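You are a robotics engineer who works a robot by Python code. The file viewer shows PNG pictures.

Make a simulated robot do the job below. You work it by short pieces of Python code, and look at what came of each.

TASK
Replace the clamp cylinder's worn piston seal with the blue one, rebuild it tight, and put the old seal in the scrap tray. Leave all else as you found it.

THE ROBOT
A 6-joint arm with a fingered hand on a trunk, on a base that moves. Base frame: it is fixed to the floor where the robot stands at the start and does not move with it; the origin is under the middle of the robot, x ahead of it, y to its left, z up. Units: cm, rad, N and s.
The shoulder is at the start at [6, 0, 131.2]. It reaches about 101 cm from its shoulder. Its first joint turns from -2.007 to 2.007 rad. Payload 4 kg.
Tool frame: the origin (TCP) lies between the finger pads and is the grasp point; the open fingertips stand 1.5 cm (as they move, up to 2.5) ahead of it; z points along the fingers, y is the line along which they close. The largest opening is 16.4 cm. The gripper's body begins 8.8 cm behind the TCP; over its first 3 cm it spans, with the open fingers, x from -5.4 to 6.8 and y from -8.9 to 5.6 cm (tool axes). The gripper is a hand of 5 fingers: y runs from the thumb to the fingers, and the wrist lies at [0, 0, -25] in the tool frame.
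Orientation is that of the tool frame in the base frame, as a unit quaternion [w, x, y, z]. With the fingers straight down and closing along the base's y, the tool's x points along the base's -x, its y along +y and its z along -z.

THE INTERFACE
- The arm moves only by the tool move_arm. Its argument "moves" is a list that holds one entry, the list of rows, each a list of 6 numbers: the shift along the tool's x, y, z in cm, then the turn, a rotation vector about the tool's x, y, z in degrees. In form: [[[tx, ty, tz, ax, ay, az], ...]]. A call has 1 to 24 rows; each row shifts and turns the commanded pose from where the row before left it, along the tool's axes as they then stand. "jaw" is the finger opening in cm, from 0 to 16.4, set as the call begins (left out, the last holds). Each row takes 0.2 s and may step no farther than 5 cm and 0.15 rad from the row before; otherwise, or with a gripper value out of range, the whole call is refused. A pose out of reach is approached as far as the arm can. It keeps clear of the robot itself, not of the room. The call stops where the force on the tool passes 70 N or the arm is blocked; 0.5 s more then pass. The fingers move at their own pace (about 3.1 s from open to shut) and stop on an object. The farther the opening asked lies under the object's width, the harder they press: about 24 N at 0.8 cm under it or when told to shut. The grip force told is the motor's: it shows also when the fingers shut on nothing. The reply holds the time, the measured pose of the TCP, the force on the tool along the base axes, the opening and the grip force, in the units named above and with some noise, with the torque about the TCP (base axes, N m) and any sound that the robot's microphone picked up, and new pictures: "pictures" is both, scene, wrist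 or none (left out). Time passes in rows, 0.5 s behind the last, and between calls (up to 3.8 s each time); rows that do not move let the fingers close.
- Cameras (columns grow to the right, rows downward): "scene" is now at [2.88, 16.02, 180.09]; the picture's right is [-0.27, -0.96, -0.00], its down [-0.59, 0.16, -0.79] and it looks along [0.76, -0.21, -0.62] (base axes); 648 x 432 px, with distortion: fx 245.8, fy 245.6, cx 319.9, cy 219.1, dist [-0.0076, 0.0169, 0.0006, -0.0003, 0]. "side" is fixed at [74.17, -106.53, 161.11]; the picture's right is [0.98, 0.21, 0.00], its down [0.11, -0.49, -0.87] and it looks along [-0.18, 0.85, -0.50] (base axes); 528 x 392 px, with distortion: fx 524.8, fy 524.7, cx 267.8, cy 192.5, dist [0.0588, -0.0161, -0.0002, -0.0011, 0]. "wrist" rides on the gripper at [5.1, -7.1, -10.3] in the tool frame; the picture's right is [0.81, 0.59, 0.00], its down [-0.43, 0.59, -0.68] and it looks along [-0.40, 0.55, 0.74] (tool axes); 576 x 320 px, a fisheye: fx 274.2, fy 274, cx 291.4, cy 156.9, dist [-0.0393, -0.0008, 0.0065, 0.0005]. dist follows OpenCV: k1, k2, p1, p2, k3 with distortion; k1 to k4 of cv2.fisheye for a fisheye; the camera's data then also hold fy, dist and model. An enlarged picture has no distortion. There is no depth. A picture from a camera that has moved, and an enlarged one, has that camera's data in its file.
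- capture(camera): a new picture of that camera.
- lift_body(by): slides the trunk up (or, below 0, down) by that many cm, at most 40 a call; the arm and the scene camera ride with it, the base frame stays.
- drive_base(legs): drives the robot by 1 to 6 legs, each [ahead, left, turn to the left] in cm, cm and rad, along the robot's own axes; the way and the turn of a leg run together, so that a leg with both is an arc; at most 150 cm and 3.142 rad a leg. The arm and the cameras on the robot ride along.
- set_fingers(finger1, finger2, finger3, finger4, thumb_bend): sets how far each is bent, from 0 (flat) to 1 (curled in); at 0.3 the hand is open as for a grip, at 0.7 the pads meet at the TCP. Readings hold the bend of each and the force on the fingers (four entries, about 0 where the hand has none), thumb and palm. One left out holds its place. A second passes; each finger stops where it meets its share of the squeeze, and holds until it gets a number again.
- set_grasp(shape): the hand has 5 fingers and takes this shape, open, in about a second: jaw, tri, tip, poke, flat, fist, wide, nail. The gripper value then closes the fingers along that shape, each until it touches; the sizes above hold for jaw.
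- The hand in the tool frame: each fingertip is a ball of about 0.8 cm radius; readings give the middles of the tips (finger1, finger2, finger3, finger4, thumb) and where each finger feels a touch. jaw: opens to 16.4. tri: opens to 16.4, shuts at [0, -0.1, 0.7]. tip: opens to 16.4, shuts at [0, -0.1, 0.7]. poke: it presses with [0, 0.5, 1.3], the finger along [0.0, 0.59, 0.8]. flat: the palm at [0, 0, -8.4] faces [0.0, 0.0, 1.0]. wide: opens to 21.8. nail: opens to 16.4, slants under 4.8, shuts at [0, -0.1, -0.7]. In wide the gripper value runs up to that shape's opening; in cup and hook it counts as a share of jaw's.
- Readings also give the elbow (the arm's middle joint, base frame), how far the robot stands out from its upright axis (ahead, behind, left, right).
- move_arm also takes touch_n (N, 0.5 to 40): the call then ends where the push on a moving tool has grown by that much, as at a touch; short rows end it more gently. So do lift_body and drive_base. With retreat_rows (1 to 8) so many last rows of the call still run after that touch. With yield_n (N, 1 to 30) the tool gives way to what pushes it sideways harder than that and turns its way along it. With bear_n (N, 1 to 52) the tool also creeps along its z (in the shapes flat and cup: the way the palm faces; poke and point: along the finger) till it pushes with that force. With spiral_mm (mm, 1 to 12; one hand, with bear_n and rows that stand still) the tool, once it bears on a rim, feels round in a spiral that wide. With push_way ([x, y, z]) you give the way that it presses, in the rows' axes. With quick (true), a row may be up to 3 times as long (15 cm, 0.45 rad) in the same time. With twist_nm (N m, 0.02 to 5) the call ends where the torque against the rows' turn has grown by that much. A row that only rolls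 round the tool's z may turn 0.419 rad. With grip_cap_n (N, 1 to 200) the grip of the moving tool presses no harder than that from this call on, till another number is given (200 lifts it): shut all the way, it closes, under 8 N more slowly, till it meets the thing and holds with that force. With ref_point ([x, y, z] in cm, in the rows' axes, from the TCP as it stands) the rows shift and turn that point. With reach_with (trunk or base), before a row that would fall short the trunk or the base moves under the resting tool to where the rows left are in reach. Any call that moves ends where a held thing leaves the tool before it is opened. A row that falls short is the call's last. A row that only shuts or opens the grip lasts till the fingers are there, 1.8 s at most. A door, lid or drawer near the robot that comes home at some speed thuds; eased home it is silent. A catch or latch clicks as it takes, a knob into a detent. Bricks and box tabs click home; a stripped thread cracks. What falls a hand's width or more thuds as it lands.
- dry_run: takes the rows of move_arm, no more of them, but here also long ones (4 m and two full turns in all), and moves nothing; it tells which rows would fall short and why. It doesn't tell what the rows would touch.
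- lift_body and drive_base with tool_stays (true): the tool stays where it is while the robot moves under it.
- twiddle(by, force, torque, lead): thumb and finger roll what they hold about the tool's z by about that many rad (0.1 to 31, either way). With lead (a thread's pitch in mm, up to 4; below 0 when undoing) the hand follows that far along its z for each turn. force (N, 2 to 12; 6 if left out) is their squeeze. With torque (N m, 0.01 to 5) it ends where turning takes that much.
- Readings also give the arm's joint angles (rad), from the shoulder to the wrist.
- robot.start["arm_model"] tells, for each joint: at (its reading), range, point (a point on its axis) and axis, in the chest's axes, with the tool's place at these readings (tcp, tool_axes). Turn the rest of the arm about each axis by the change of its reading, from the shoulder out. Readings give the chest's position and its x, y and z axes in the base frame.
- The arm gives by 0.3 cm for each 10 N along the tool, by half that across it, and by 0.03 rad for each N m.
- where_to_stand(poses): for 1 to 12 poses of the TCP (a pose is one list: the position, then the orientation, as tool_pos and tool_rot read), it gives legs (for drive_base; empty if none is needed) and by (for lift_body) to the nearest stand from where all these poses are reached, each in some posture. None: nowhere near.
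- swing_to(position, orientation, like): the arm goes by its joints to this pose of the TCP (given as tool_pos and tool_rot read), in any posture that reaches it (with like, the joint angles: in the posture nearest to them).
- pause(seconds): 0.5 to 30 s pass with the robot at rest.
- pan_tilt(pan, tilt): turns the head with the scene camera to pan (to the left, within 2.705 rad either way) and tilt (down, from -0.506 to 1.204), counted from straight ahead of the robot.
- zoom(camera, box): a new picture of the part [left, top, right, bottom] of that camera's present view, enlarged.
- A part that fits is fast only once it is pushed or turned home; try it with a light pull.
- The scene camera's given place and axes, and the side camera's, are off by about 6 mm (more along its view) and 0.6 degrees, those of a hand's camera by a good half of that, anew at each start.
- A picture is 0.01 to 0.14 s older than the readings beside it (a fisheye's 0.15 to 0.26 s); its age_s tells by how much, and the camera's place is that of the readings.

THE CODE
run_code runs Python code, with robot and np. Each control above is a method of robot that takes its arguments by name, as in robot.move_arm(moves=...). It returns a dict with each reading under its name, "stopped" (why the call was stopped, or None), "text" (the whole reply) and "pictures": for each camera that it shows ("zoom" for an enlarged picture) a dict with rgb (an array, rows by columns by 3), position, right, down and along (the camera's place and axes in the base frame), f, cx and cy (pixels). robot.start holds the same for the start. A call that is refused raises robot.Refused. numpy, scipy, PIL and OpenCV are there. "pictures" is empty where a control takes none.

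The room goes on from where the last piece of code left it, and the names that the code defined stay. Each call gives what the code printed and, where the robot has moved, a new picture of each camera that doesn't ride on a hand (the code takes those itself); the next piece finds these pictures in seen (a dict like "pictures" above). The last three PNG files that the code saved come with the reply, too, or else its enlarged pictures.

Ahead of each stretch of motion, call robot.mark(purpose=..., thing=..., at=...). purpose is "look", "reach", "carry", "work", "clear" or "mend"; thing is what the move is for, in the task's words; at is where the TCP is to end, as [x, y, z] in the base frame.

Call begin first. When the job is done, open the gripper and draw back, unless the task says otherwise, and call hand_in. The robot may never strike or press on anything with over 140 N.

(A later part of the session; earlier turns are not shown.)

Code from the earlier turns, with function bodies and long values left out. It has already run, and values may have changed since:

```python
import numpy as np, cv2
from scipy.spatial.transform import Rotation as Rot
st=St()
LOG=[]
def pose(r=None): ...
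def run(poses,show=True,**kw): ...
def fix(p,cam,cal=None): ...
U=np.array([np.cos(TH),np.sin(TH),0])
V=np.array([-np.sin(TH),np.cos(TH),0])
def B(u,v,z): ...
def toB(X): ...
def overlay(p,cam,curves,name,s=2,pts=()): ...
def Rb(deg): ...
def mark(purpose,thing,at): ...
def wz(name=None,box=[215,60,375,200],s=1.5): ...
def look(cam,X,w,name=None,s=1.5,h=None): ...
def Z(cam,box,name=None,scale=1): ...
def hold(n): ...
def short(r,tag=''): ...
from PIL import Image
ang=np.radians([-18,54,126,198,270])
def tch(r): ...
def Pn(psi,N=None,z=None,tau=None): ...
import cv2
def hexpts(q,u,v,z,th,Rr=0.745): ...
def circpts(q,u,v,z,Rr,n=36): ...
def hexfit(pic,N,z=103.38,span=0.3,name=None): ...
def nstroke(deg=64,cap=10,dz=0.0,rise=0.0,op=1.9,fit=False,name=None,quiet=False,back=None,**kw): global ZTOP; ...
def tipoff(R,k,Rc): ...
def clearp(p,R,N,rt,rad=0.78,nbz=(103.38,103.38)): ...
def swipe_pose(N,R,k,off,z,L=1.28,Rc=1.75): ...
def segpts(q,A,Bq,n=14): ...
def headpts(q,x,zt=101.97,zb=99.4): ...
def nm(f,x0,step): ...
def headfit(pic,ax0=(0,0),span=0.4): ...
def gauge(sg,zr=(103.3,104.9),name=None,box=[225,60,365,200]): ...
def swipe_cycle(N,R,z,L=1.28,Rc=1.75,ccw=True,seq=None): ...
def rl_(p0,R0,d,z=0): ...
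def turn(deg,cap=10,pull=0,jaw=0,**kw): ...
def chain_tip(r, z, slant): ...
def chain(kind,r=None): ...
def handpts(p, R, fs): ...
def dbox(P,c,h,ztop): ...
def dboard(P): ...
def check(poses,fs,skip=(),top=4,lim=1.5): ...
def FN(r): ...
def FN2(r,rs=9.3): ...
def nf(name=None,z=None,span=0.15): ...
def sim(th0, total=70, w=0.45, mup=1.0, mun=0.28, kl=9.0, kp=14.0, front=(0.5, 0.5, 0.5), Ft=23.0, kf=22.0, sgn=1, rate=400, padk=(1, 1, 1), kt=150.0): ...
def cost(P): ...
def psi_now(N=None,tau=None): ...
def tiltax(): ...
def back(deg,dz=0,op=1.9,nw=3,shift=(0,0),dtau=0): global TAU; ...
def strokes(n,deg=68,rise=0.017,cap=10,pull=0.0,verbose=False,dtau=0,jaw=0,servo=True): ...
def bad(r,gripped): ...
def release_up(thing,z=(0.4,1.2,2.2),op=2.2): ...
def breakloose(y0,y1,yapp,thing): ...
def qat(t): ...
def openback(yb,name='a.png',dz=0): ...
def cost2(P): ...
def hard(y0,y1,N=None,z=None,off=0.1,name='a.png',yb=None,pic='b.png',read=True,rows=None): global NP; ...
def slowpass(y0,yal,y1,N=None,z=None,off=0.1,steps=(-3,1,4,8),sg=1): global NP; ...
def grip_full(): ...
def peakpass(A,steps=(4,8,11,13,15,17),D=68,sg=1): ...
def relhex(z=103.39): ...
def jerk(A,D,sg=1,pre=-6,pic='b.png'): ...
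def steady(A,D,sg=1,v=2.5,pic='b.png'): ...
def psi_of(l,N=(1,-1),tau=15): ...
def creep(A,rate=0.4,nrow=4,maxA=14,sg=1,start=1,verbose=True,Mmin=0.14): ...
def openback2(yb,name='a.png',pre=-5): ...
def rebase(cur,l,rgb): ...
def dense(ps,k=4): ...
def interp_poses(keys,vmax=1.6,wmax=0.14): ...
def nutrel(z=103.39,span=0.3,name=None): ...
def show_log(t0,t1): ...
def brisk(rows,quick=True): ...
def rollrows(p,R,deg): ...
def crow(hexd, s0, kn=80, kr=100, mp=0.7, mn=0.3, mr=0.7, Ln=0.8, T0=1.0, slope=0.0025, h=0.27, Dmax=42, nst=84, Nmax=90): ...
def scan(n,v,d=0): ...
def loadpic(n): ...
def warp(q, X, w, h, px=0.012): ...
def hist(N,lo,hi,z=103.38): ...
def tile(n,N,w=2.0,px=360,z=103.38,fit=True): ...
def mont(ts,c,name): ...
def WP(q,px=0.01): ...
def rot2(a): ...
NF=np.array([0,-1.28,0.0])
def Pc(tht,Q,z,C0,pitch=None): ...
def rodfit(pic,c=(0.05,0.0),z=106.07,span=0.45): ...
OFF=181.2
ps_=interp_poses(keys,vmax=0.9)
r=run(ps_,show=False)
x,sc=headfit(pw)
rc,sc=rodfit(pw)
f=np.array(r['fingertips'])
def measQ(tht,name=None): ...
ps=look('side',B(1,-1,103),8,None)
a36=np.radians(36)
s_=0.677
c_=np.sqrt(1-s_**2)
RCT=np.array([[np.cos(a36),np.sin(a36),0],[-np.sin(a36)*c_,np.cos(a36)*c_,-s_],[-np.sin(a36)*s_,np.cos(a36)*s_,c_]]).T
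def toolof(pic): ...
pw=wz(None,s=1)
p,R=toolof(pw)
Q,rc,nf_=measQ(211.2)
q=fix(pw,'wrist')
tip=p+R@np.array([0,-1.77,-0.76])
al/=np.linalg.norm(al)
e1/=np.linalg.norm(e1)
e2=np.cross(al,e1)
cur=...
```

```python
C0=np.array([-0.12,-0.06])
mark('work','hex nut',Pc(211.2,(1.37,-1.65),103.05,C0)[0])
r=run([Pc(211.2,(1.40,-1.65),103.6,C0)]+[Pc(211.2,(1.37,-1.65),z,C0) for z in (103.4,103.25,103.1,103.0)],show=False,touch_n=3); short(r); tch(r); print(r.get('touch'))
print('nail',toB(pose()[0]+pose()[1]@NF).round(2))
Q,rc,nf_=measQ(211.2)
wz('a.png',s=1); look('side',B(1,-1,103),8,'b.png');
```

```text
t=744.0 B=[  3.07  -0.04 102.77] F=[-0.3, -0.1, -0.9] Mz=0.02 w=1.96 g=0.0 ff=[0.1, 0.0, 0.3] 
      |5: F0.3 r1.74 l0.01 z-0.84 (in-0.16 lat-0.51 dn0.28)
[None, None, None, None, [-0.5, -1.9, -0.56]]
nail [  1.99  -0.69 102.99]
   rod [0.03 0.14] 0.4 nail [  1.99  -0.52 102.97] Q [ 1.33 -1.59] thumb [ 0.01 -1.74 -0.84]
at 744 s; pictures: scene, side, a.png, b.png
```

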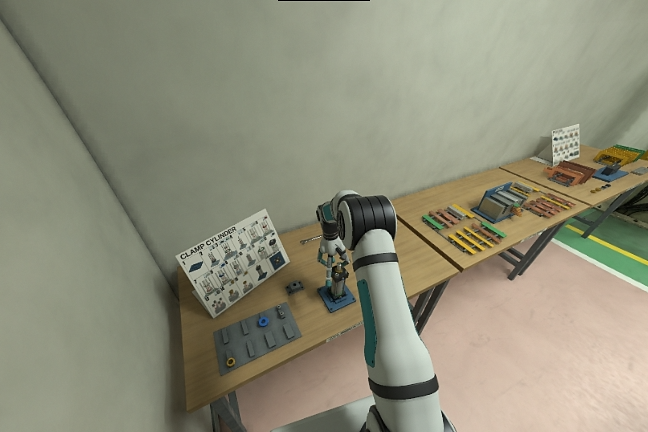

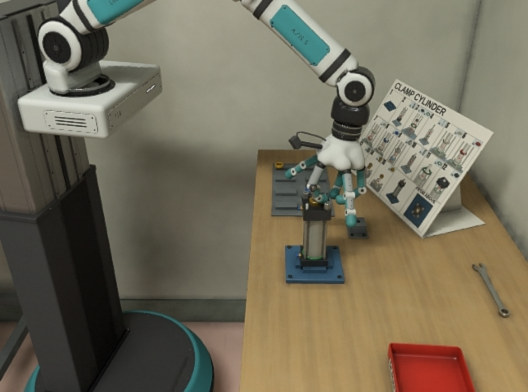

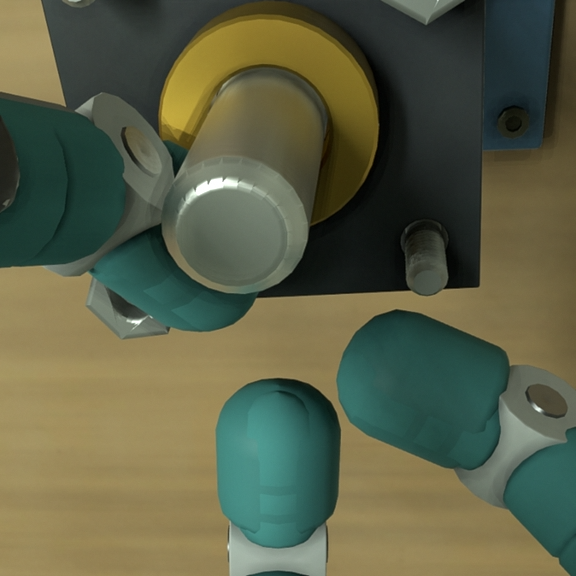

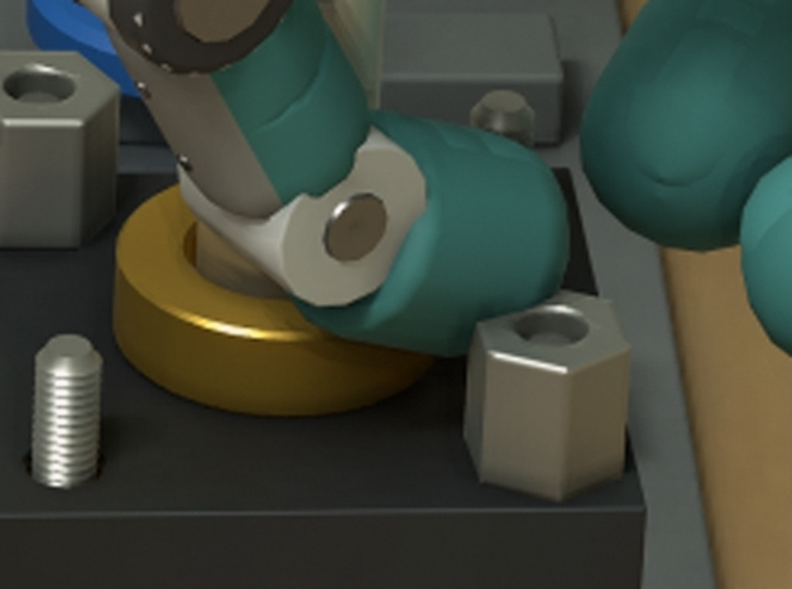

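```python
TAB=np.array([(30,1.36,-1.63),(25,1.43,-1.59),(21,1.49,-1.55),(17,1.55,-1.5),(13,1.60,-1.43),(9,1.64,-1.36),(5,1.69,-1.3),(1,1.73,-1.23),(-3,1.76,-1.17),(-7,1.79,-1.12),(-11,1.81,-1.12),(-15,1.83,-1.15),(-25,1.85,-1.2)])[::-1]
def Qof(th): return np.array([np.interp(th,TAB[:,0],TAB[:,1]),np.interp(th,TAB[:,0],TAB[:,2])])
def Pl(th,z,dq=(0,0)): return Pc(th+OFF-np.interp(th,[15,25],[3,0]),Qof(th)+dq,z,C0)
def lev(r,tag):
    f=np.array(r['force']); t=r.get('touch'); print(tag,f"t={r['time_s']} F=({f@U:.1f},{f@V:.1f},{f[2]:.1f}) M={r['moment']} thumb {r['finger forces'][4]} others {max(r['finger forces'][:4])} tip {r['fingertips'][4]} touch {t[4] if t else None}",r['stopped'] or '',*[x for x in r['text'].split('\n') if x.startswith('heard')]); return f
zl=102.85
r=run([Pl(27,102.92),Pl(22,zl),Pl(16,zl),Pl(10,zl)],show=False,twist_nm=0.8); f=lev(r,10)
th=10; prev=r['finger forces'][4]
while not r['stopped'] and th>-19 and np.hypot(f[0],f[1])<6 and abs(f[2])<18 and r['finger forces'][4]<105 and abs(r['moment'][2])<1.05:
    r=run([Pl(th-2,zl),Pl(th-4,zl)],show=False); th-=4; f=lev(r,th)
    if np.hypot(f[0],f[1])>2: C0=C0+0.03*np.array([f@U,f@V])
    if r['finger forces'][4]<prev*0.5: break
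    prev=r['finger forces'][4]
ps=look('side',B(1,-1,103),8,'b.png'); print(hexfit(ps,(2.17,-2.2),103.39,span=0.3)); wz('a.png',s=1);
```

```text
10 t=745.1 F=(-0.8,1.6,2.3) M=[-0.01, 0.02, -0.01] thumb 5.7 others 0.1 tip [-0.02, -1.69, -0.81] touch [-0.02, -1.95, -0.73] 
6 t=745.8 F=(0.6,0.1,1.6) M=[0.0, 0.08, 0.06] thumb 6.7 others 0.1 tip [0.03, -1.81, -0.77] touch [0.11, -2.15, -0.66] 
2 t=746.5 F=(-0.6,1.4,3.2) M=[0.01, 0.06, 0.03] thumb 9.4 others 0.1 tip [-0.03, -1.81, -0.83] touch [0.09, -2.17, -0.51] 
-2 t=747.2 F=(0.3,-2.4,2.8) M=[0.08, 0.07, 0.15] thumb 13.5 others 0.0 tip [-0.03, -1.81, -0.83] touch [0.25, -2.34, -0.69] 
-6 t=747.8 F=(-1.0,-0.7,3.8) M=[0.1, 0.04, 0.07] thumb 10.5 others 0.1 tip [-0.03, -1.81, -0.83] touch [0.27, -2.11, -0.65] 
-10 t=748.7 F=(-0.2,-1.8,2.0) M=[0.09, 0.03, 0.08] thumb 6.7 others 0.1 tip [-0.05, -1.83, -0.64] touch [0.24, -2.18, -0.69] 
-14 t=749.5 F=(-2.4,-1.4,2.2) M=[0.06, 0.04, 0.09] thumb 6.0 others 0.1 tip [0.03, -1.85, -0.7] touch [0.22, -2.03, -0.69] 
-18 t=750.1 F=(-0.7,-0.1,0.2) M=[0.03, -0.02, 0.02] thumb 1.3 others 0.1 tip [0.03, -1.85, -0.7] touch [0.43, -2.34, -0.86] 
[  2.178  -2.174 -23.762   0.485   0.458]
at 750 s; pictures: scene, side, b.png, a.png
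```

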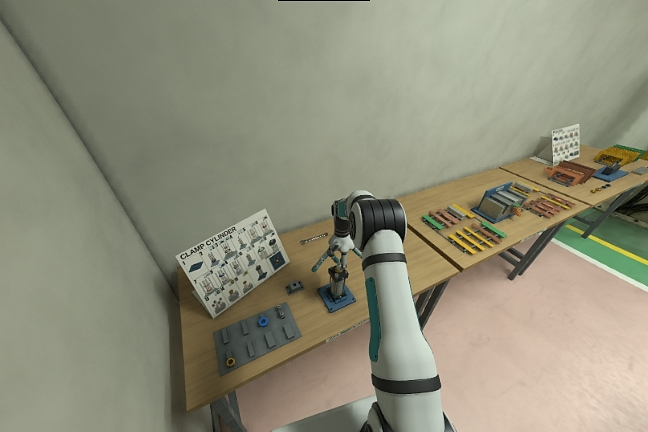

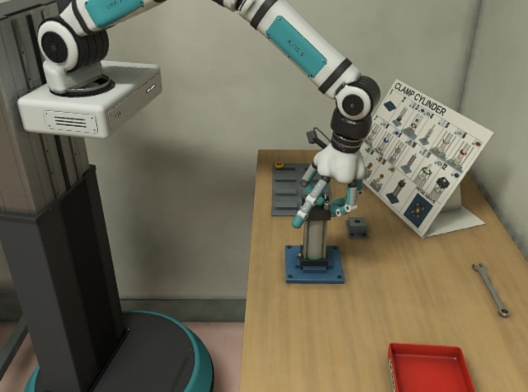

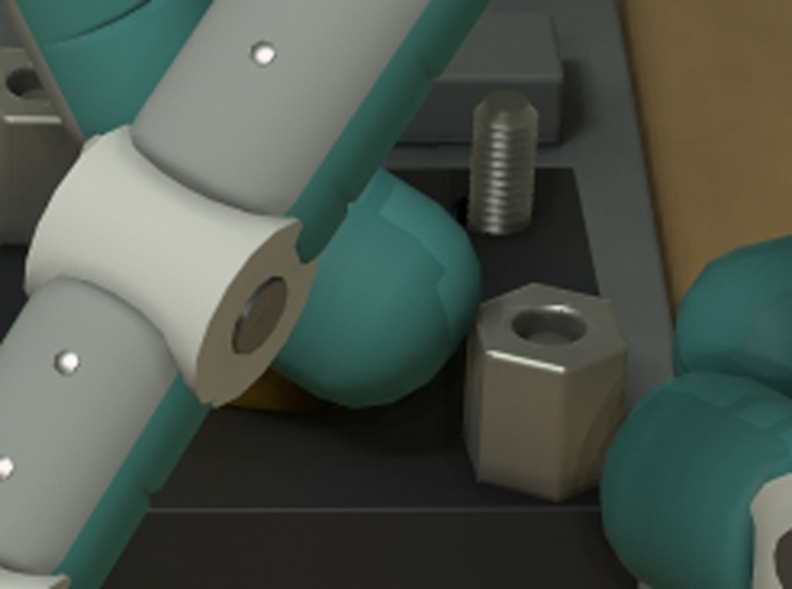

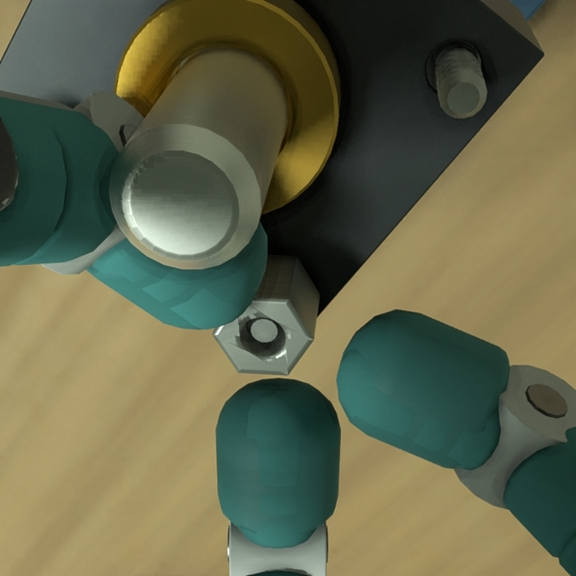

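```python
tht=-18+OFF-3
Q,rc,nf_=measQ(tht)
pw=wz(None,s=1); h=hexfit(pw,(2.2,-2.06),103.39,span=0.3); print('nut',h,'in thumb frame',(rot2(-tht)@(h[:2]-nf_[:2])).round(2),'head',headfit(pw)[0].round(2))
# all thumb and finger touches in nail shape, with small force
rows=[]
for l in LOG:
    if 'touch' not in l or l['shape']!='nail': continue
    t=l['touch']
    if isinstance(t,str):
        import re,ast; t=ast.literal_eval(re.sub(r'(?<=[\[ ])-(?=[,\]])','None',t))
    f=np.array(l['fingertips'])
    for k in (1,2,4):
        if t[k] is None or isinstance(t[k],str): continue
        er=np.array([np.cos(ang[k]),np.sin(ang[k]),0]); el=np.array([-er[1],er[0],0]); d=np.array(t[k])-f[k]
        rows.append((k,l['finger forces'][k],-d@er,d@el,d[2],f[k]@er))
rows=np.array(rows); im=np.full((500,1500,3),255,np.uint8)
for j,(a,b) in enumerate(((2,4),(3,4),(3,2))):
    cv2.circle(im,(250+500*j,250),160,(200,200,200),1); cv2.line(im,(500*j,250),(500*j+500,250),(200,200,200)); cv2.line(im,(500*j+250,0),(500*j+250,500),(200,200,200))
    for x in rows:
        col=(0,160,0) if x[1]<3 else (0,0,255) if x[1]<11 else (255,0,0)
        cv2.circle(im,(int(250+500*j+200*x[a]),int(250+200*x[b])),2,col,-1)
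Image.fromarray(im).save('a.png')
```

```text
rod [-0.02  0.17] 0.32 nail [  1.24  -1.79 102.93] Q [ 1.84 -1.42] thumb [ 0.03 -1.85 -0.7 ]
nut [  2.16   -2.202 -22.523   0.215   0.535] in thumb frame [-1.01  0.07] head [0.05 0.07 0.03]
at 750 s; pictures: a.png
```

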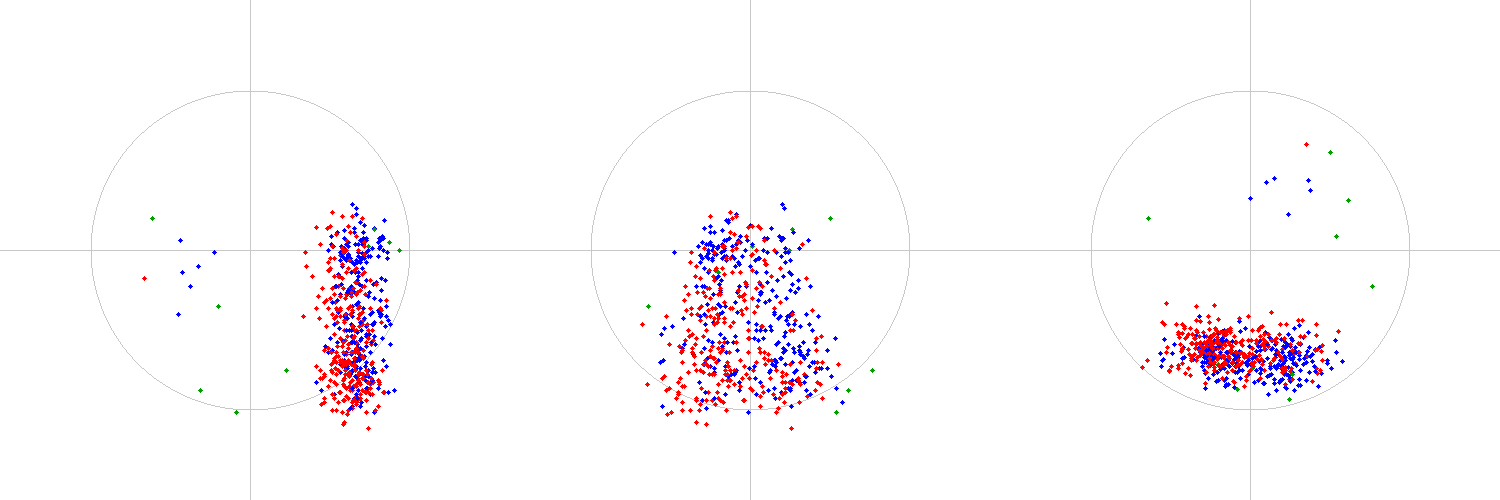

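```python
TAU=2; NP=np.array([2.14,-2.16]); ZG=103.0
ps_=interp_poses([Pn(-102)],wmax=0.1); print(len(ps_))
check([Pn(a) for a in (-102,-85,-60,-40,-25)],FN(1.75),skip=('nut+1-1','stud+1-1'),top=6)
mark('work','hex nut',B(*NP,ZG))
r=run(ps_,show=False); short(r); tch(r)
def nutrel(z=103.39,span=0.3,name=None):
    c=Z('wrist',[255,115,325,185],None,1); h=hexfit(c,NP,z,span=span,name=name); p,R=toolof(c); t=toB(p)
    print('   nut',h,'tcp(pic)',t.round(2),'nut-tcp',(h[:2]-t[:2]).round(2),'cmd',toB(st.cp).round(2)); return h,h[:2]-t[:2],t
h,d,t=nutrel(name='a.png'); look('side',B(1.5,-1.5,103),8,'b.png');
```

```text
2
  clear: [('rod', 0.07, 'f5', 0), ('stud+1+1', 0.09, 'f2', 3), ('bush', 0.1, 'f5', 0), ('stud-1-1', 0.1, 'f5', 1), ('head', 0.98, 'f5', 2)]
 t=751.1 B=[  2.22  -2.07 102.98] F=[0.1, -0.7, 0.2] Mz=-0.03 w=1.98 g=0.1 ff=[0.1, 0.1, 0.1] 
   nut [  2.272  -2.186 -24.822   0.195   0.439] tcp(pic) [  2.23  -2.04 103.06] nut-tcp [ 0.04 -0.14] cmd [  2.14  -2.16 103.  ]
at 751 s; pictures: scene, side, a.png, b.png
```

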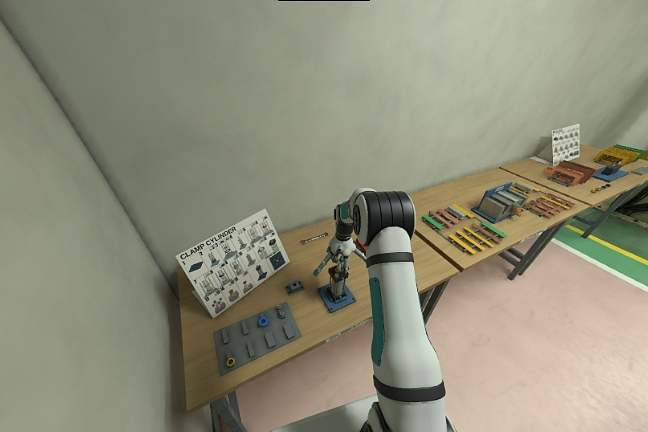

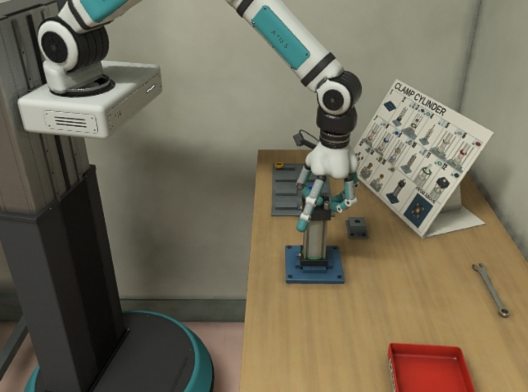

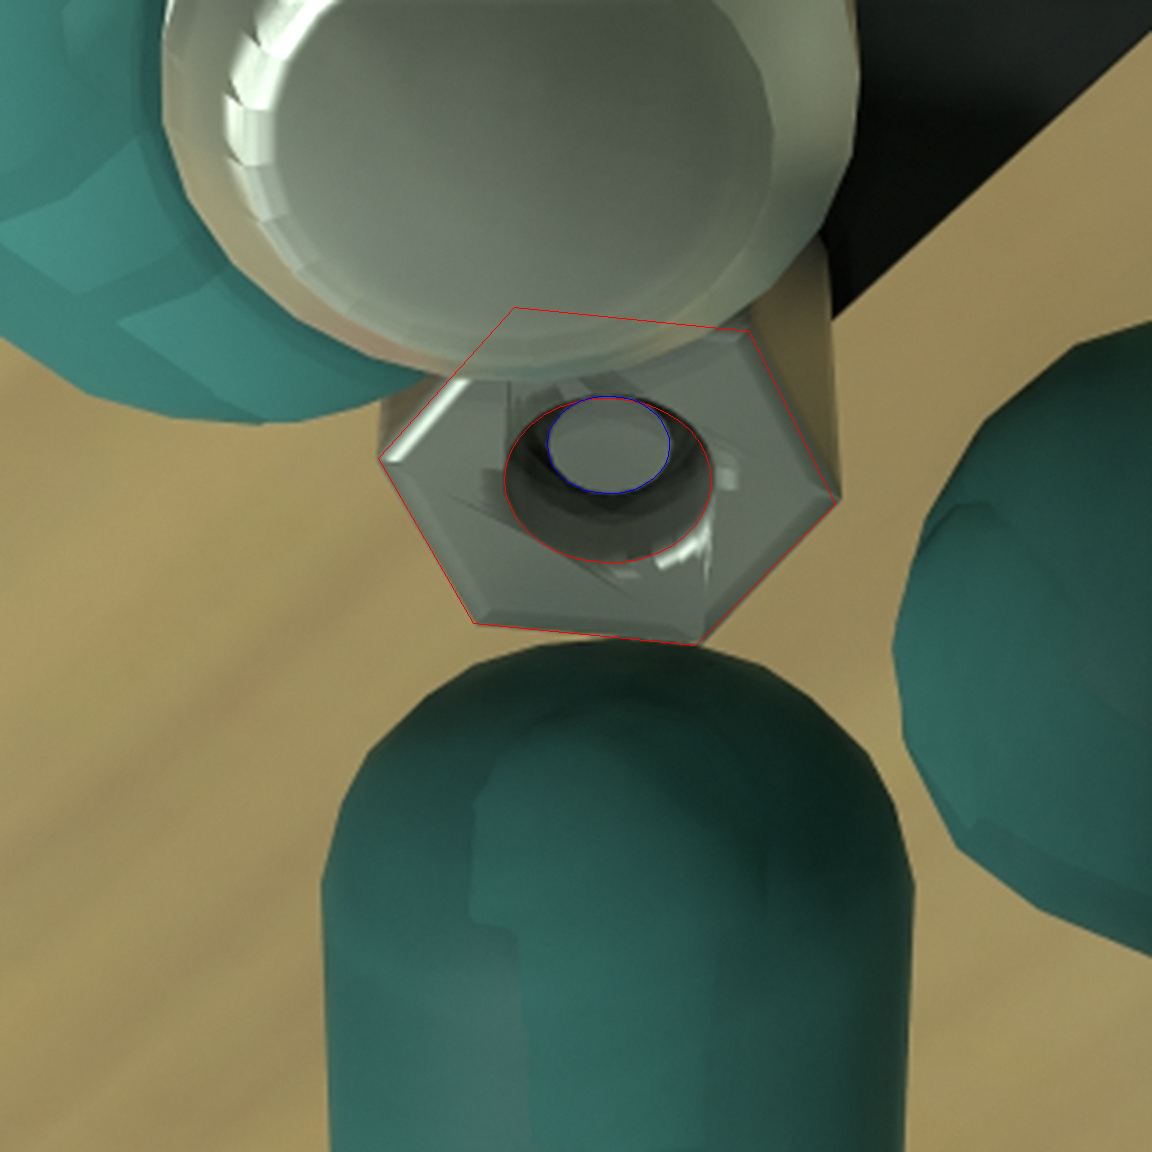

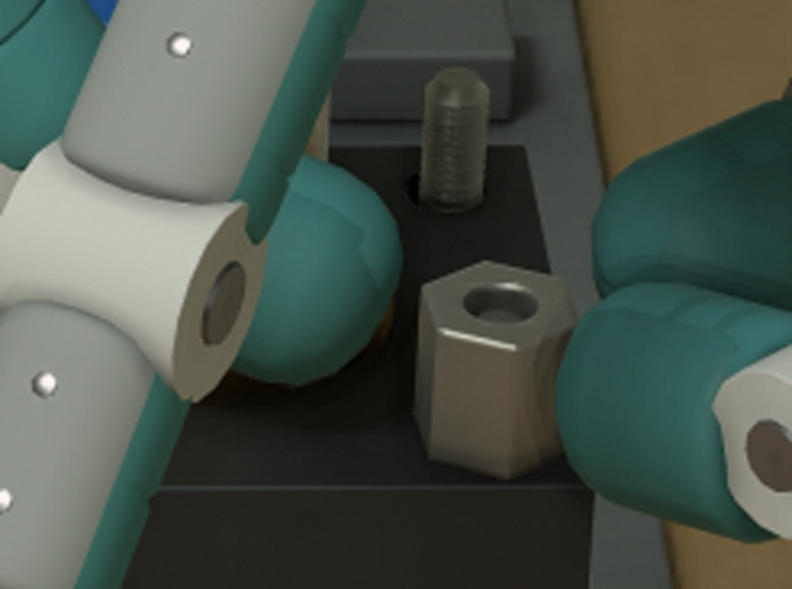

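```python
def creep(A,rate=1.4,nrow=3,maxA=22,sg=1,start=3,Mmin=0.12,fz=9):
    p0,R0=st.cp.copy(),st.cR.copy()
    r=run(hold(1),jaw=0,grip_cap_n=200,show=False); short(r,'grip'); tch(r)
    if abs(r['force'][2])>fz or np.hypot(*r['force'][:2])>4 or r['grip_width']<0.55: return r
    n=int(np.ceil((A+start-3)/12)); rows=[1,3]+list(np.linspace(3,A+start,n+1)[1:]); x=A+start
    r=run([rl_(p0,R0,sg*y) for y in rows],show=False); short(r,'wound'); tch(r)
    low=0
    while x<A+maxA:
        ff=r['finger forces']; f=np.array(r['force'])
        if r['stopped'] or np.hypot(f[0],f[1])>4.6 or abs(f[2])>fz or min(ff[1],ff[2])<7 or low>=2: break
        r=run([rl_(p0,R0,sg*(x+rate*(k+1))) for k in range(nrow)],show=False); x+=rate*nrow
        short(r,f'{x-A:.1f}'); tch(r)
        low=low+1 if -sg*r['moment'][2]<Mmin else 0
    return r
NP=np.array([2.15,-2.24]); ZG=102.92
r=run([Pn(-104)],show=False); short(r); tch(r)
r=creep(19.5,maxA=24)
bp=wz('b.png',s=1); print(psi_now()); print(hexfit(bp,NP,103.39,span=0.3))
ps=look('side',B(1.5,-1.5,103),8,'a.png'); print(hexfit(ps,(2.17,-2.2),103.39,span=0.3))
```

```text
t=751.7 B=[  2.16  -2.18 103.04] F=[-0.1, -0.4, 0.8] Mz=0.01 w=1.98 g=0.0 ff=[0.0, 0.0, 0.2] 
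grip t=753.0 B=[  2.14  -2.22 103.02] F=[-0.8, -1.4, -0.3] Mz=0.02 w=1.01 g=17.3 ff=[8.8, 7.5, 14.1] 
      |2: F8.8 r1.41 l-0.05 z-0.81 (in0.61 lat-0.13 dn0.73) |3: F7.5 r1.19 l-0.01 z-0.77 (in0.47 lat-0.28 dn0.47) |5: F14.1 r1.16 l-0.01 z-0.76 (in0.46 lat0.16 dn0.50)
wound t=754.3 B=[  2.19  -2.22 103.  ] F=[0.7, 0.2, 1.8] Mz=-0.21 w=0.93 g=24.3 ff=[12.3, 13.0, 20.2] 
      |2: F12.3 r1.31 l0.24 z-0.73 (in0.59 lat-0.22 dn0.49) |3: F13.0 r1.25 l0.36 z-0.74 (in0.49 lat-0.37 dn0.77) |5: F20.2 r1.16 l-0.01 z-0.76 (in0.48 lat-0.16 dn0.37)
7.2 t=755.2 B=[  2.19  -2.24 103.01] F=[0.6, 0.8, 3.0] Mz=-0.13 w=0.93 g=24.0 ff=[13.9, 13.3, 21.4] 
      |2: F13.9 r1.31 l0.24 z-0.73 (in0.46 lat-0.21 dn0.58) |3: F13.3 r1.34 l0.24 z-0.70 (in0.59 lat-0.25 dn0.56) |5: F21.4 r1.16 l-0.01 z-0.76 (in0.41 lat-0.20 dn0.61)
11.4 t=755.9 B=[  2.18  -2.27 103.03] F=[0.1, 0.6, 3.6] Mz=-0.18 w=0.93 g=23.8 ff=[13.9, 13.4, 21.8] 
      |2: F13.9 r1.26 l0.19 z-0.84 (in0.46 lat-0.07 dn0.64) |3: F13.4 r1.22 l0.13 z-0.83 (in0.53 lat-0.12 dn0.75) |5: F21.8 r1.16 l-0.01 z-0.76 (in0.46 lat-0.21 dn0.54)
15.6 t=756.9 B=[  2.17  -2.1  102.96] F=[-0.3, 0.9, 4.0] Mz=-0.08 w=0.94 g=23.9 ff=[13.6, 13.6, 21.7] 
      |2: F13.6 r1.30 l0.01 z-0.88 (in0.53 lat0.16 dn0.70) |3: F13.6 r1.28 l0.01 z-0.82 (in0.63 lat0.09 dn0.73) |5: F21.7 r1.16 l-0.01 z-0.76 (in0.42 lat-0.09 dn0.56)
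19.8 t=757.7 B=[  2.17  -2.1  102.97] F=[-0.4, 0.2, 2.4] Mz=-0.1 w=0.94 g=23.7 ff=[12.7, 13.4, 21.8] 
      |2: F12.7 r1.30 l0.01 z-0.88 (in0.51 lat0.12 dn0.69) |3: F13.4 r1.28 l0.01 z-0.82 (in0.62 lat0.02 dn0.74) |5: F21.8 r1.16 l-0.01 z-0.76 (in0.46 lat-0.11 dn0.53)
-64.69999999999999
[  2.181  -2.148 -18.936   0.14    0.331]
[  2.147  -2.218 -18.613   0.445   0.249]
at 758 s; pictures: scene, side, b.png, a.png
```

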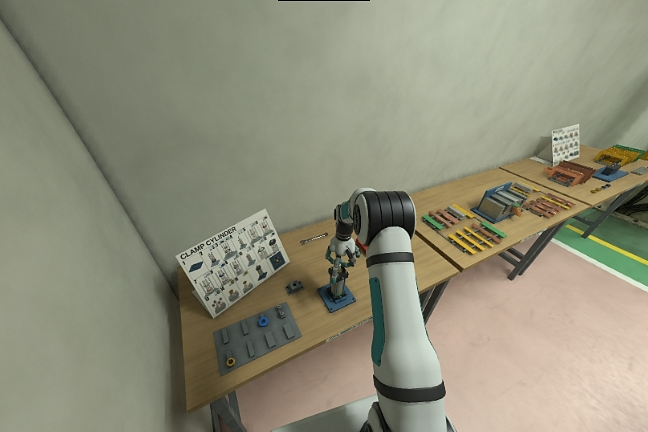

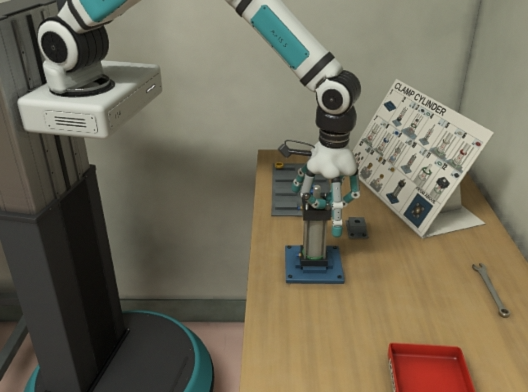

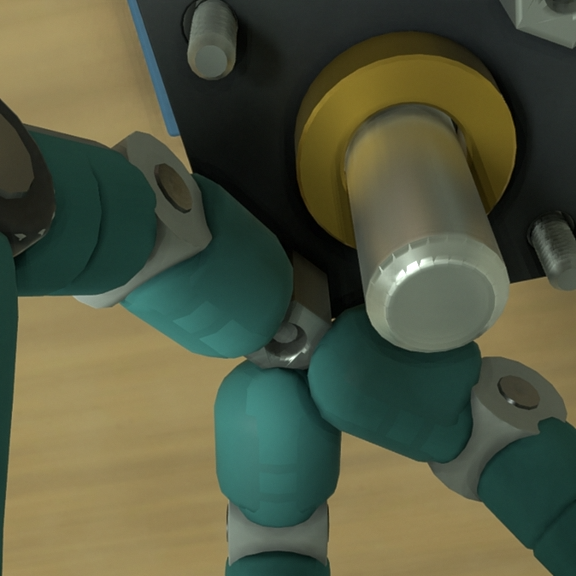

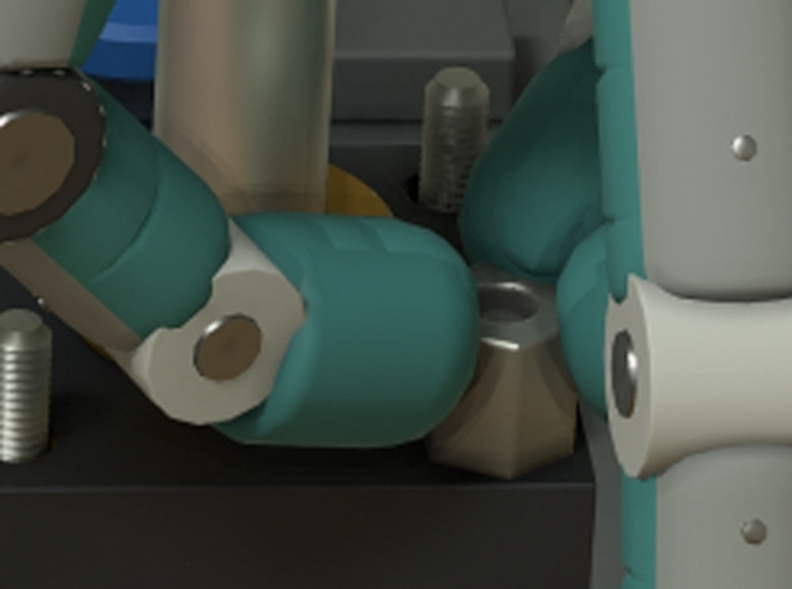

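```python
h=openback(-104,name=None)
def sidehex(N=(2.17,-2.2),name=None):
    ps=look('side',B(0,0,103),10,None); h=hexfit(ps,N,103.39,span=0.3,name=name); x,sc=headfit(ps); print('   side nut',h,'head',x.round(2),'rel',round((h[2]-np.degrees(0.3*x[2]))%60,1)); return h
sidehex(name='a.png'); h,d,t=nutrel();
```

```text
t=759.6 B=[  2.36  -2.26 102.97] F=[-1.0, 0.0, -0.1] Mz=-0.01 w=2.05 g=0.1 ff=[0.0, 0.1, 0.1] 
    nut [  2.377  -2.248 -24.661   0.195   0.432]
   side nut [  2.175  -2.201 -21.84    0.48    0.484] head [-0.1  -0.05  0.07] rel 36.9
   nut [  2.377  -2.249 -24.596   0.195   0.431] tcp(pic) [  2.31  -2.24 103.04] nut-tcp [ 0.07 -0.01] cmd [  2.15  -2.24 102.92]
at 760 s; pictures: scene, side, a.png
```

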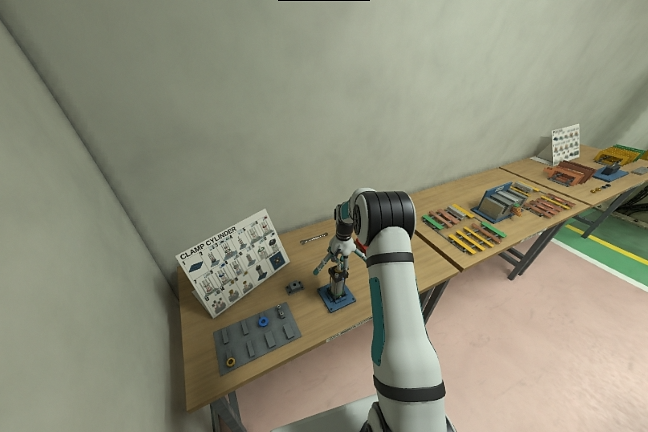

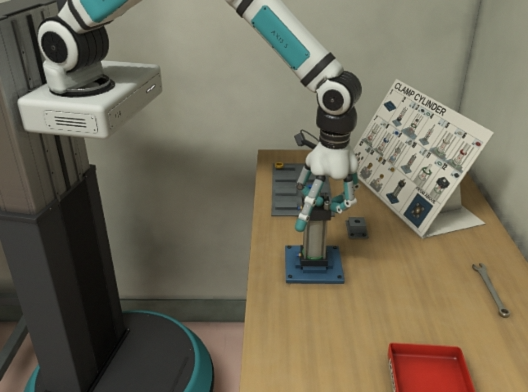

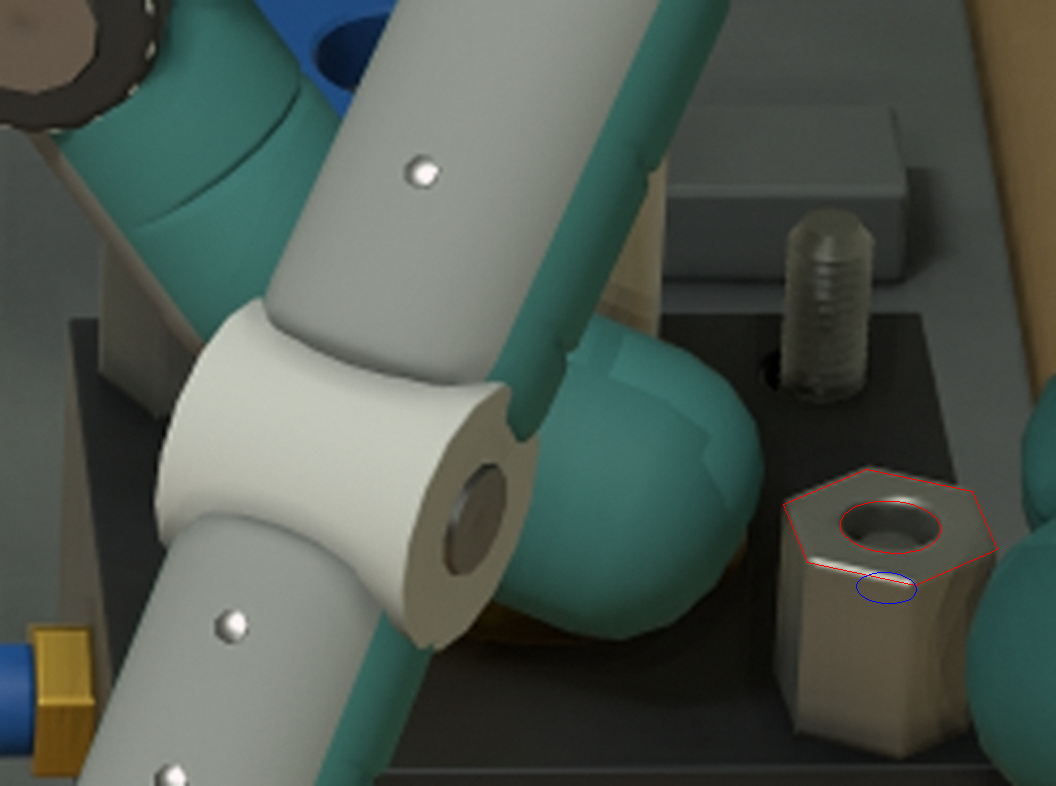

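```python
def e3(a): return np.cos(np.radians(a))*U+np.sin(np.radians(a))*V
RT=5.0; PL=28.0
def Ktool(side,r=None,p=None):
    r=RT if r is None else r; p=np.radians(PL if p is None else p)
    ax=np.array([0,np.sin(p),np.cos(p)]); do=np.array([0,-np.cos(p),np.sin(p)])
    return np.array([0,-r,0.7])+0.5*ax+0.8*do+np.array([0.47*side,0,0])
def Ppry(N,nd,dn,lam,z,lean,pitch=0,piv=2.8,dors=1):
    # flat with outward normal nd (bench deg); nail corner dn off the flat, lam along it (CCW), thumb's back toward CCW (dors=1)
    n=e3(nd); t=e3(nd+90); psi=(nd+90*dors+90+300)%360-300
    R=Rot.from_rotvec(np.radians(lean)*np.cross([0,0,1],n)).as_matrix()@Rb(psi)
    side=-np.sign(R[:,0]@n); K=B(N[0],N[1],z)+n*(0.65+dn)+t*lam; p=K-R@Ktool(side)
    if pitch:
        up=-R[:,2]; c=K+up*piv+t*0.55; M=Rot.from_rotvec(np.radians(pitch)*np.cross(t,up)).as_matrix(); p=c+M@(p-c); R=M@R
    return p,R
def Know(nd,N,r=None):
    p,R=pose(r); n=e3(nd); t=e3(nd+90); K=p+R@Ktool(-np.sign(R[:,0]@n)); d=K-B(N[0],N[1],0); return np.array([d@n-0.65,d@t,K[2]])
N3=np.array([2.2,-2.2]); ND=128
def FT(r): return [chain('out'),chain('tip',r),chain('tip',r),chain('out'),chain('tip',r)]
print([np.round(x,2) for x in chain('tip',5.0)])
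for lean,pitch in ((5,0),(12,0),(18,0),(18,14)):
    p,R=Ppry(N3,ND,0.05,-0.2,102.8,lean,pitch); K=p+R@Ktool(-np.sign(R[:,0]@e3(ND))); d=K-B(*N3,0)
    print(lean,pitch,toB(p).round(2),'K',round(d@e3(ND)-0.65,2),round(d@e3(ND+90),2),K[2].round(2),end=' '); check([(p,R)],FT(5.0),skip=('stud+1-1',),top=5,lim=1)
pa=Ppry(N3,ND,0.1,-0.2,104.0,5)
keys=[Pn(-96,z=104.3),Pn(-88,z=105.8),(B(3.0,-1.4,107.0),Rb(-74)),(pa[0]+[0,0,1.0]-0.5*e3(38),Ppry(N3,ND,0.1,-0.2,104.0,4)[1]),pa]
ps_=interp_poses(keys,vmax=1.6); print(len(ps_))
D=dense(ps_); op=[min(8.4,2+5.3*max(0,(i+1)*0.05+0.0)) for i in range(len(D))]
def FO(w):
    r=w/2+0.8; k=np.clip((w-3.5)/1.3,0,1); ch=[a*(1-k)+b*k for a,b in zip(chain('nail',r),chain('tip',r))]; return [chain('out'),ch,ch,chain('out'),ch]
check(D,[FO(w) for w in op],skip=('stud+1-1',),top=5); check(D,[FO(max(2,w-2)) for w in op],skip=('stud+1-1',),top=5)
```

```text
[array([ 4.6 , -8.95]), array([ 7.25, -4.22]), array([ 5.92, -1.04]), array([5. , 0.7])]
5 0 [  5.87   2.32 104.27] K 0.05 -0.2 102.8   clear: [('nut+1-1', -0.18, 'f5', 0), ('rod', 0.03, 'f5', 0), ('bush', 0.06, 'f5', 0), ('head', 0.78, 'f5', 0)]
12 0 [  5.76   2.45 104.19] K 0.05 -0.2 102.8   clear: [('rod', -0.37, 'f5', 0), ('nut+1-1', -0.12, 'f5', 0), ('bush', -0.05, 'f5', 0), ('head', 0.71, 'f5', 0)]
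18 0 [  5.67   2.57 104.1 ] K 0.05 -0.2 102.8   clear: [('rod', -0.73, 'f5', 0), ('bush', -0.14, 'f5', 0), ('nut+1-1', -0.06, 'f5', 0), ('head', 0.64, 'f5', 0)]
18 14 [  5.56   1.92 102.75] K 0.03 0.49 102.75   clear: [('rod', -0.74, 'f5', 0), ('bush', -0.38, 'f5', 0), ('nut+1-1', -0.27, 'f5', 0), ('head', 0.46, 'f5', 0)]
8
  clear: [('rod', 0.04, 'f5', 25), ('bush', 0.35, 'f5', 0), ('stud-1-1', 0.44, 'f5', 0), ('nut+1-1', 0.48, 'f2', 0), ('head', 1.28, 'f5', 0)]
  clear: [('rod', 0.02, 'f5', 22), ('bush', 0.37, 'f5', 0), ('nut+1-1', 0.37, 'f2', 0), ('stud-1-1', 0.46, 'f5', 0), ('head', 1.28, 'f5', 0)]
at 760 s; pictures: none, as the robot has not moved
```

```python
pa=Ppry(N3,ND,0.02,-0.2,104.0,3)
keys=[Pn(-96,z=104.3),Pn(-88,z=105.8),(B(3.2,-1.6,107.0),Rb(-74)),(pa[0]+[0,0,1.0]-0.5*e3(38)-0.3*e3(ND),Ppry(N3,ND,0.1,-0.2,104.0,2)[1]),pa]
ps_=interp_poses(keys,vmax=1.6)
mark('work','hex nut',pa[0])
r=run(ps_,jaw=8.4,show=False); short(r); tch(r); print(r['fingertips'],Know(ND,N3).round(2))
ps=look('side',B(1.5,-1.5,104),10,'a.png'); pw=Z('wrist',[130,40,360,220],'b.png',1.5)
p,R=pose(); J=[p+R@np.array([0,-x[0],x[1]]) for x in chain('tip',5.0)]
overlay(ps,'side',[np.vstack([np.linspace(a,b,30) for a,b in zip(J[:-1],J[1:])])],'a.png',s=2,pts=J+[p+R@Ktool(1),p+R@Ktool(-1)])
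print(hexfit(ps,N3,103.39,span=0.3), rodfit(pw), hexfit(pw,N3,103.39,span=0.3))
```

```text
t=762.2 B=[  5.95   2.29 105.62] F=[0.2, 0.2, -0.2] Mz=0.01 w=8.37 g=0.1 ff=[0.0, 0.1, 0.0] 
[[11.31, -3.58, -1.12], [2.88, 4.04, 0.67], [-2.8, 3.95, 0.72], [-11.29, -3.56, -1.07], [0.09, -5.1, 0.66]] [  0.03  -0.25 104.11]
[  2.158  -2.198 -20.614   0.475   0.483] (array([ 0.083, -0.282]), np.float64(0.4864234368498792)) [ 2.104 -1.894 -4.574  0.875  0.308]
at 762 s; pictures: scene, side, b.png, a.png
```

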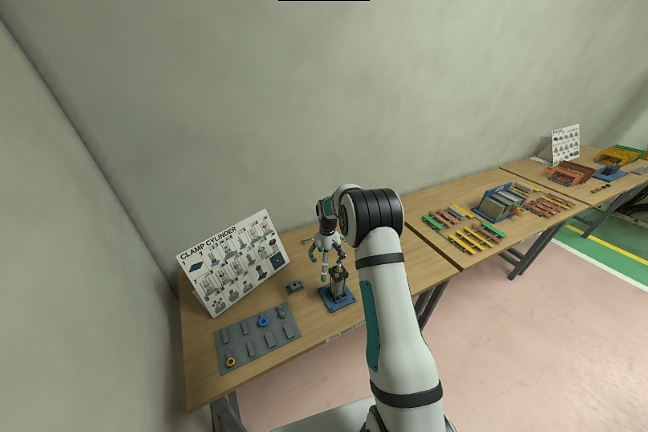

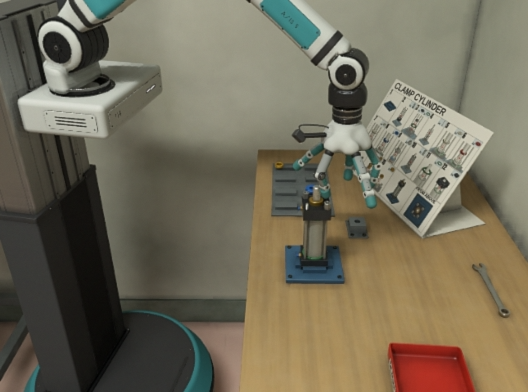

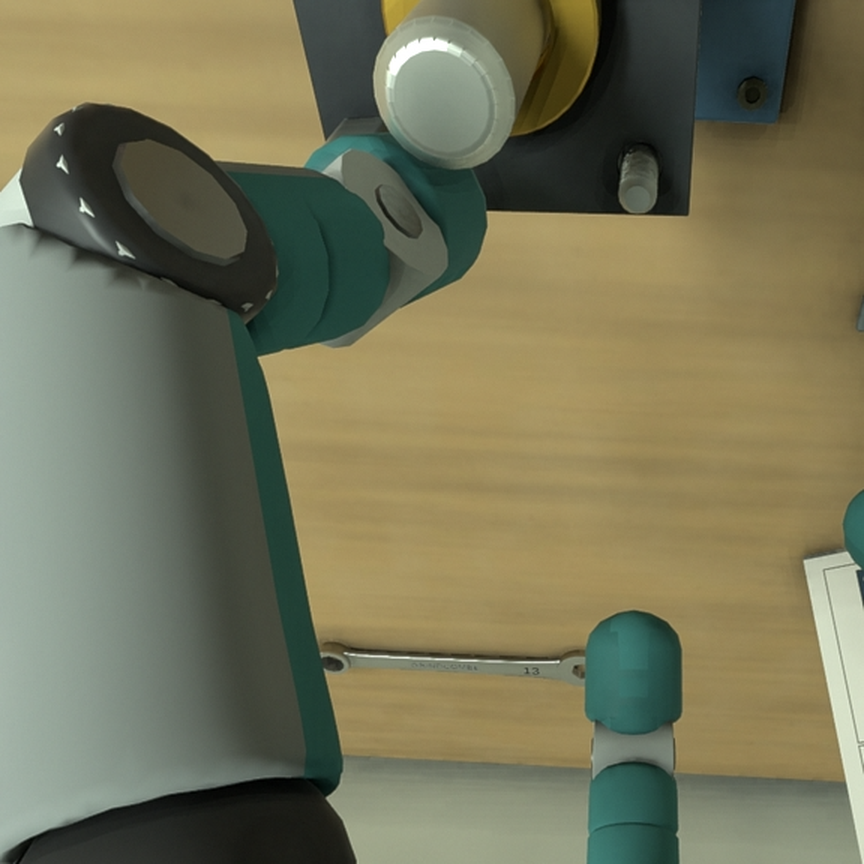

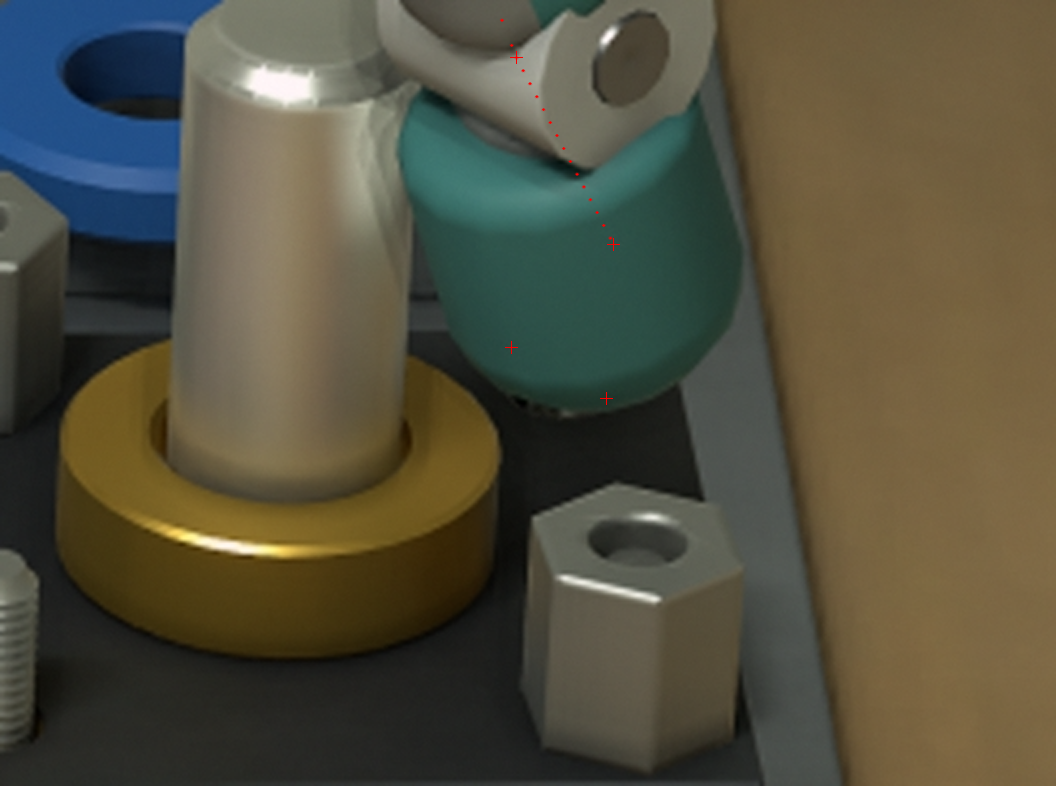

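```python
ND=129.4; n_=e3(ND); t_=e3(ND+90)
p,R=toolof(pw); K=p+R@Ktool(-np.sign(R[:,0]@n_)); rc,_=rodfit(pw); d=K-B(rc[0],rc[1],0); print('K from rod (n,t)',round(d@n_,2),round(d@t_,2),'z',K[2].round(2),'head',headfit(pw)[0].round(2),'side head',headfit(ps)[0].round(2),'side rod',rodfit(ps,span=0.3)[0].round(2))
N3=np.array([2.17,-2.2])
seq=[Ppry(N3,ND,0.08,-0.15,z,4) for z in (103.7,103.4,103.15,102.95,102.75)]
r=run(seq,show=False,touch_n=4); f=lev(r,'down'); print(Know(ND,N3).round(2))
ps=look('side',B(1.5,-1.5,104),10,'a.png'); print(hexfit(ps,N3,103.39,span=0.3))
```

```text
K from rod (n,t) -2.32 -0.66 z 104.01 head [ 0.14 -0.21  0.02] side head [ 0.06 -0.02  0.08] side rod [-0.06  0.11]
down t=763.6 F=(-0.6,-0.5,2.0) M=[-0.1, 0.08, -0.02] thumb 1.8 others 0.1 tip [-0.01, -4.9, 0.72] touch [-0.4, -5.27, 1.48] stopped in row 4: the force on the tool changed by as much as was asked; the commanded pose now lies on the row's line, as far along as the tool got
[  0.05  -0.22 103.57]
[  2.159  -2.179 -22.286   0.475   0.44 ]
at 764 s; pictures: scene, side, a.png
```

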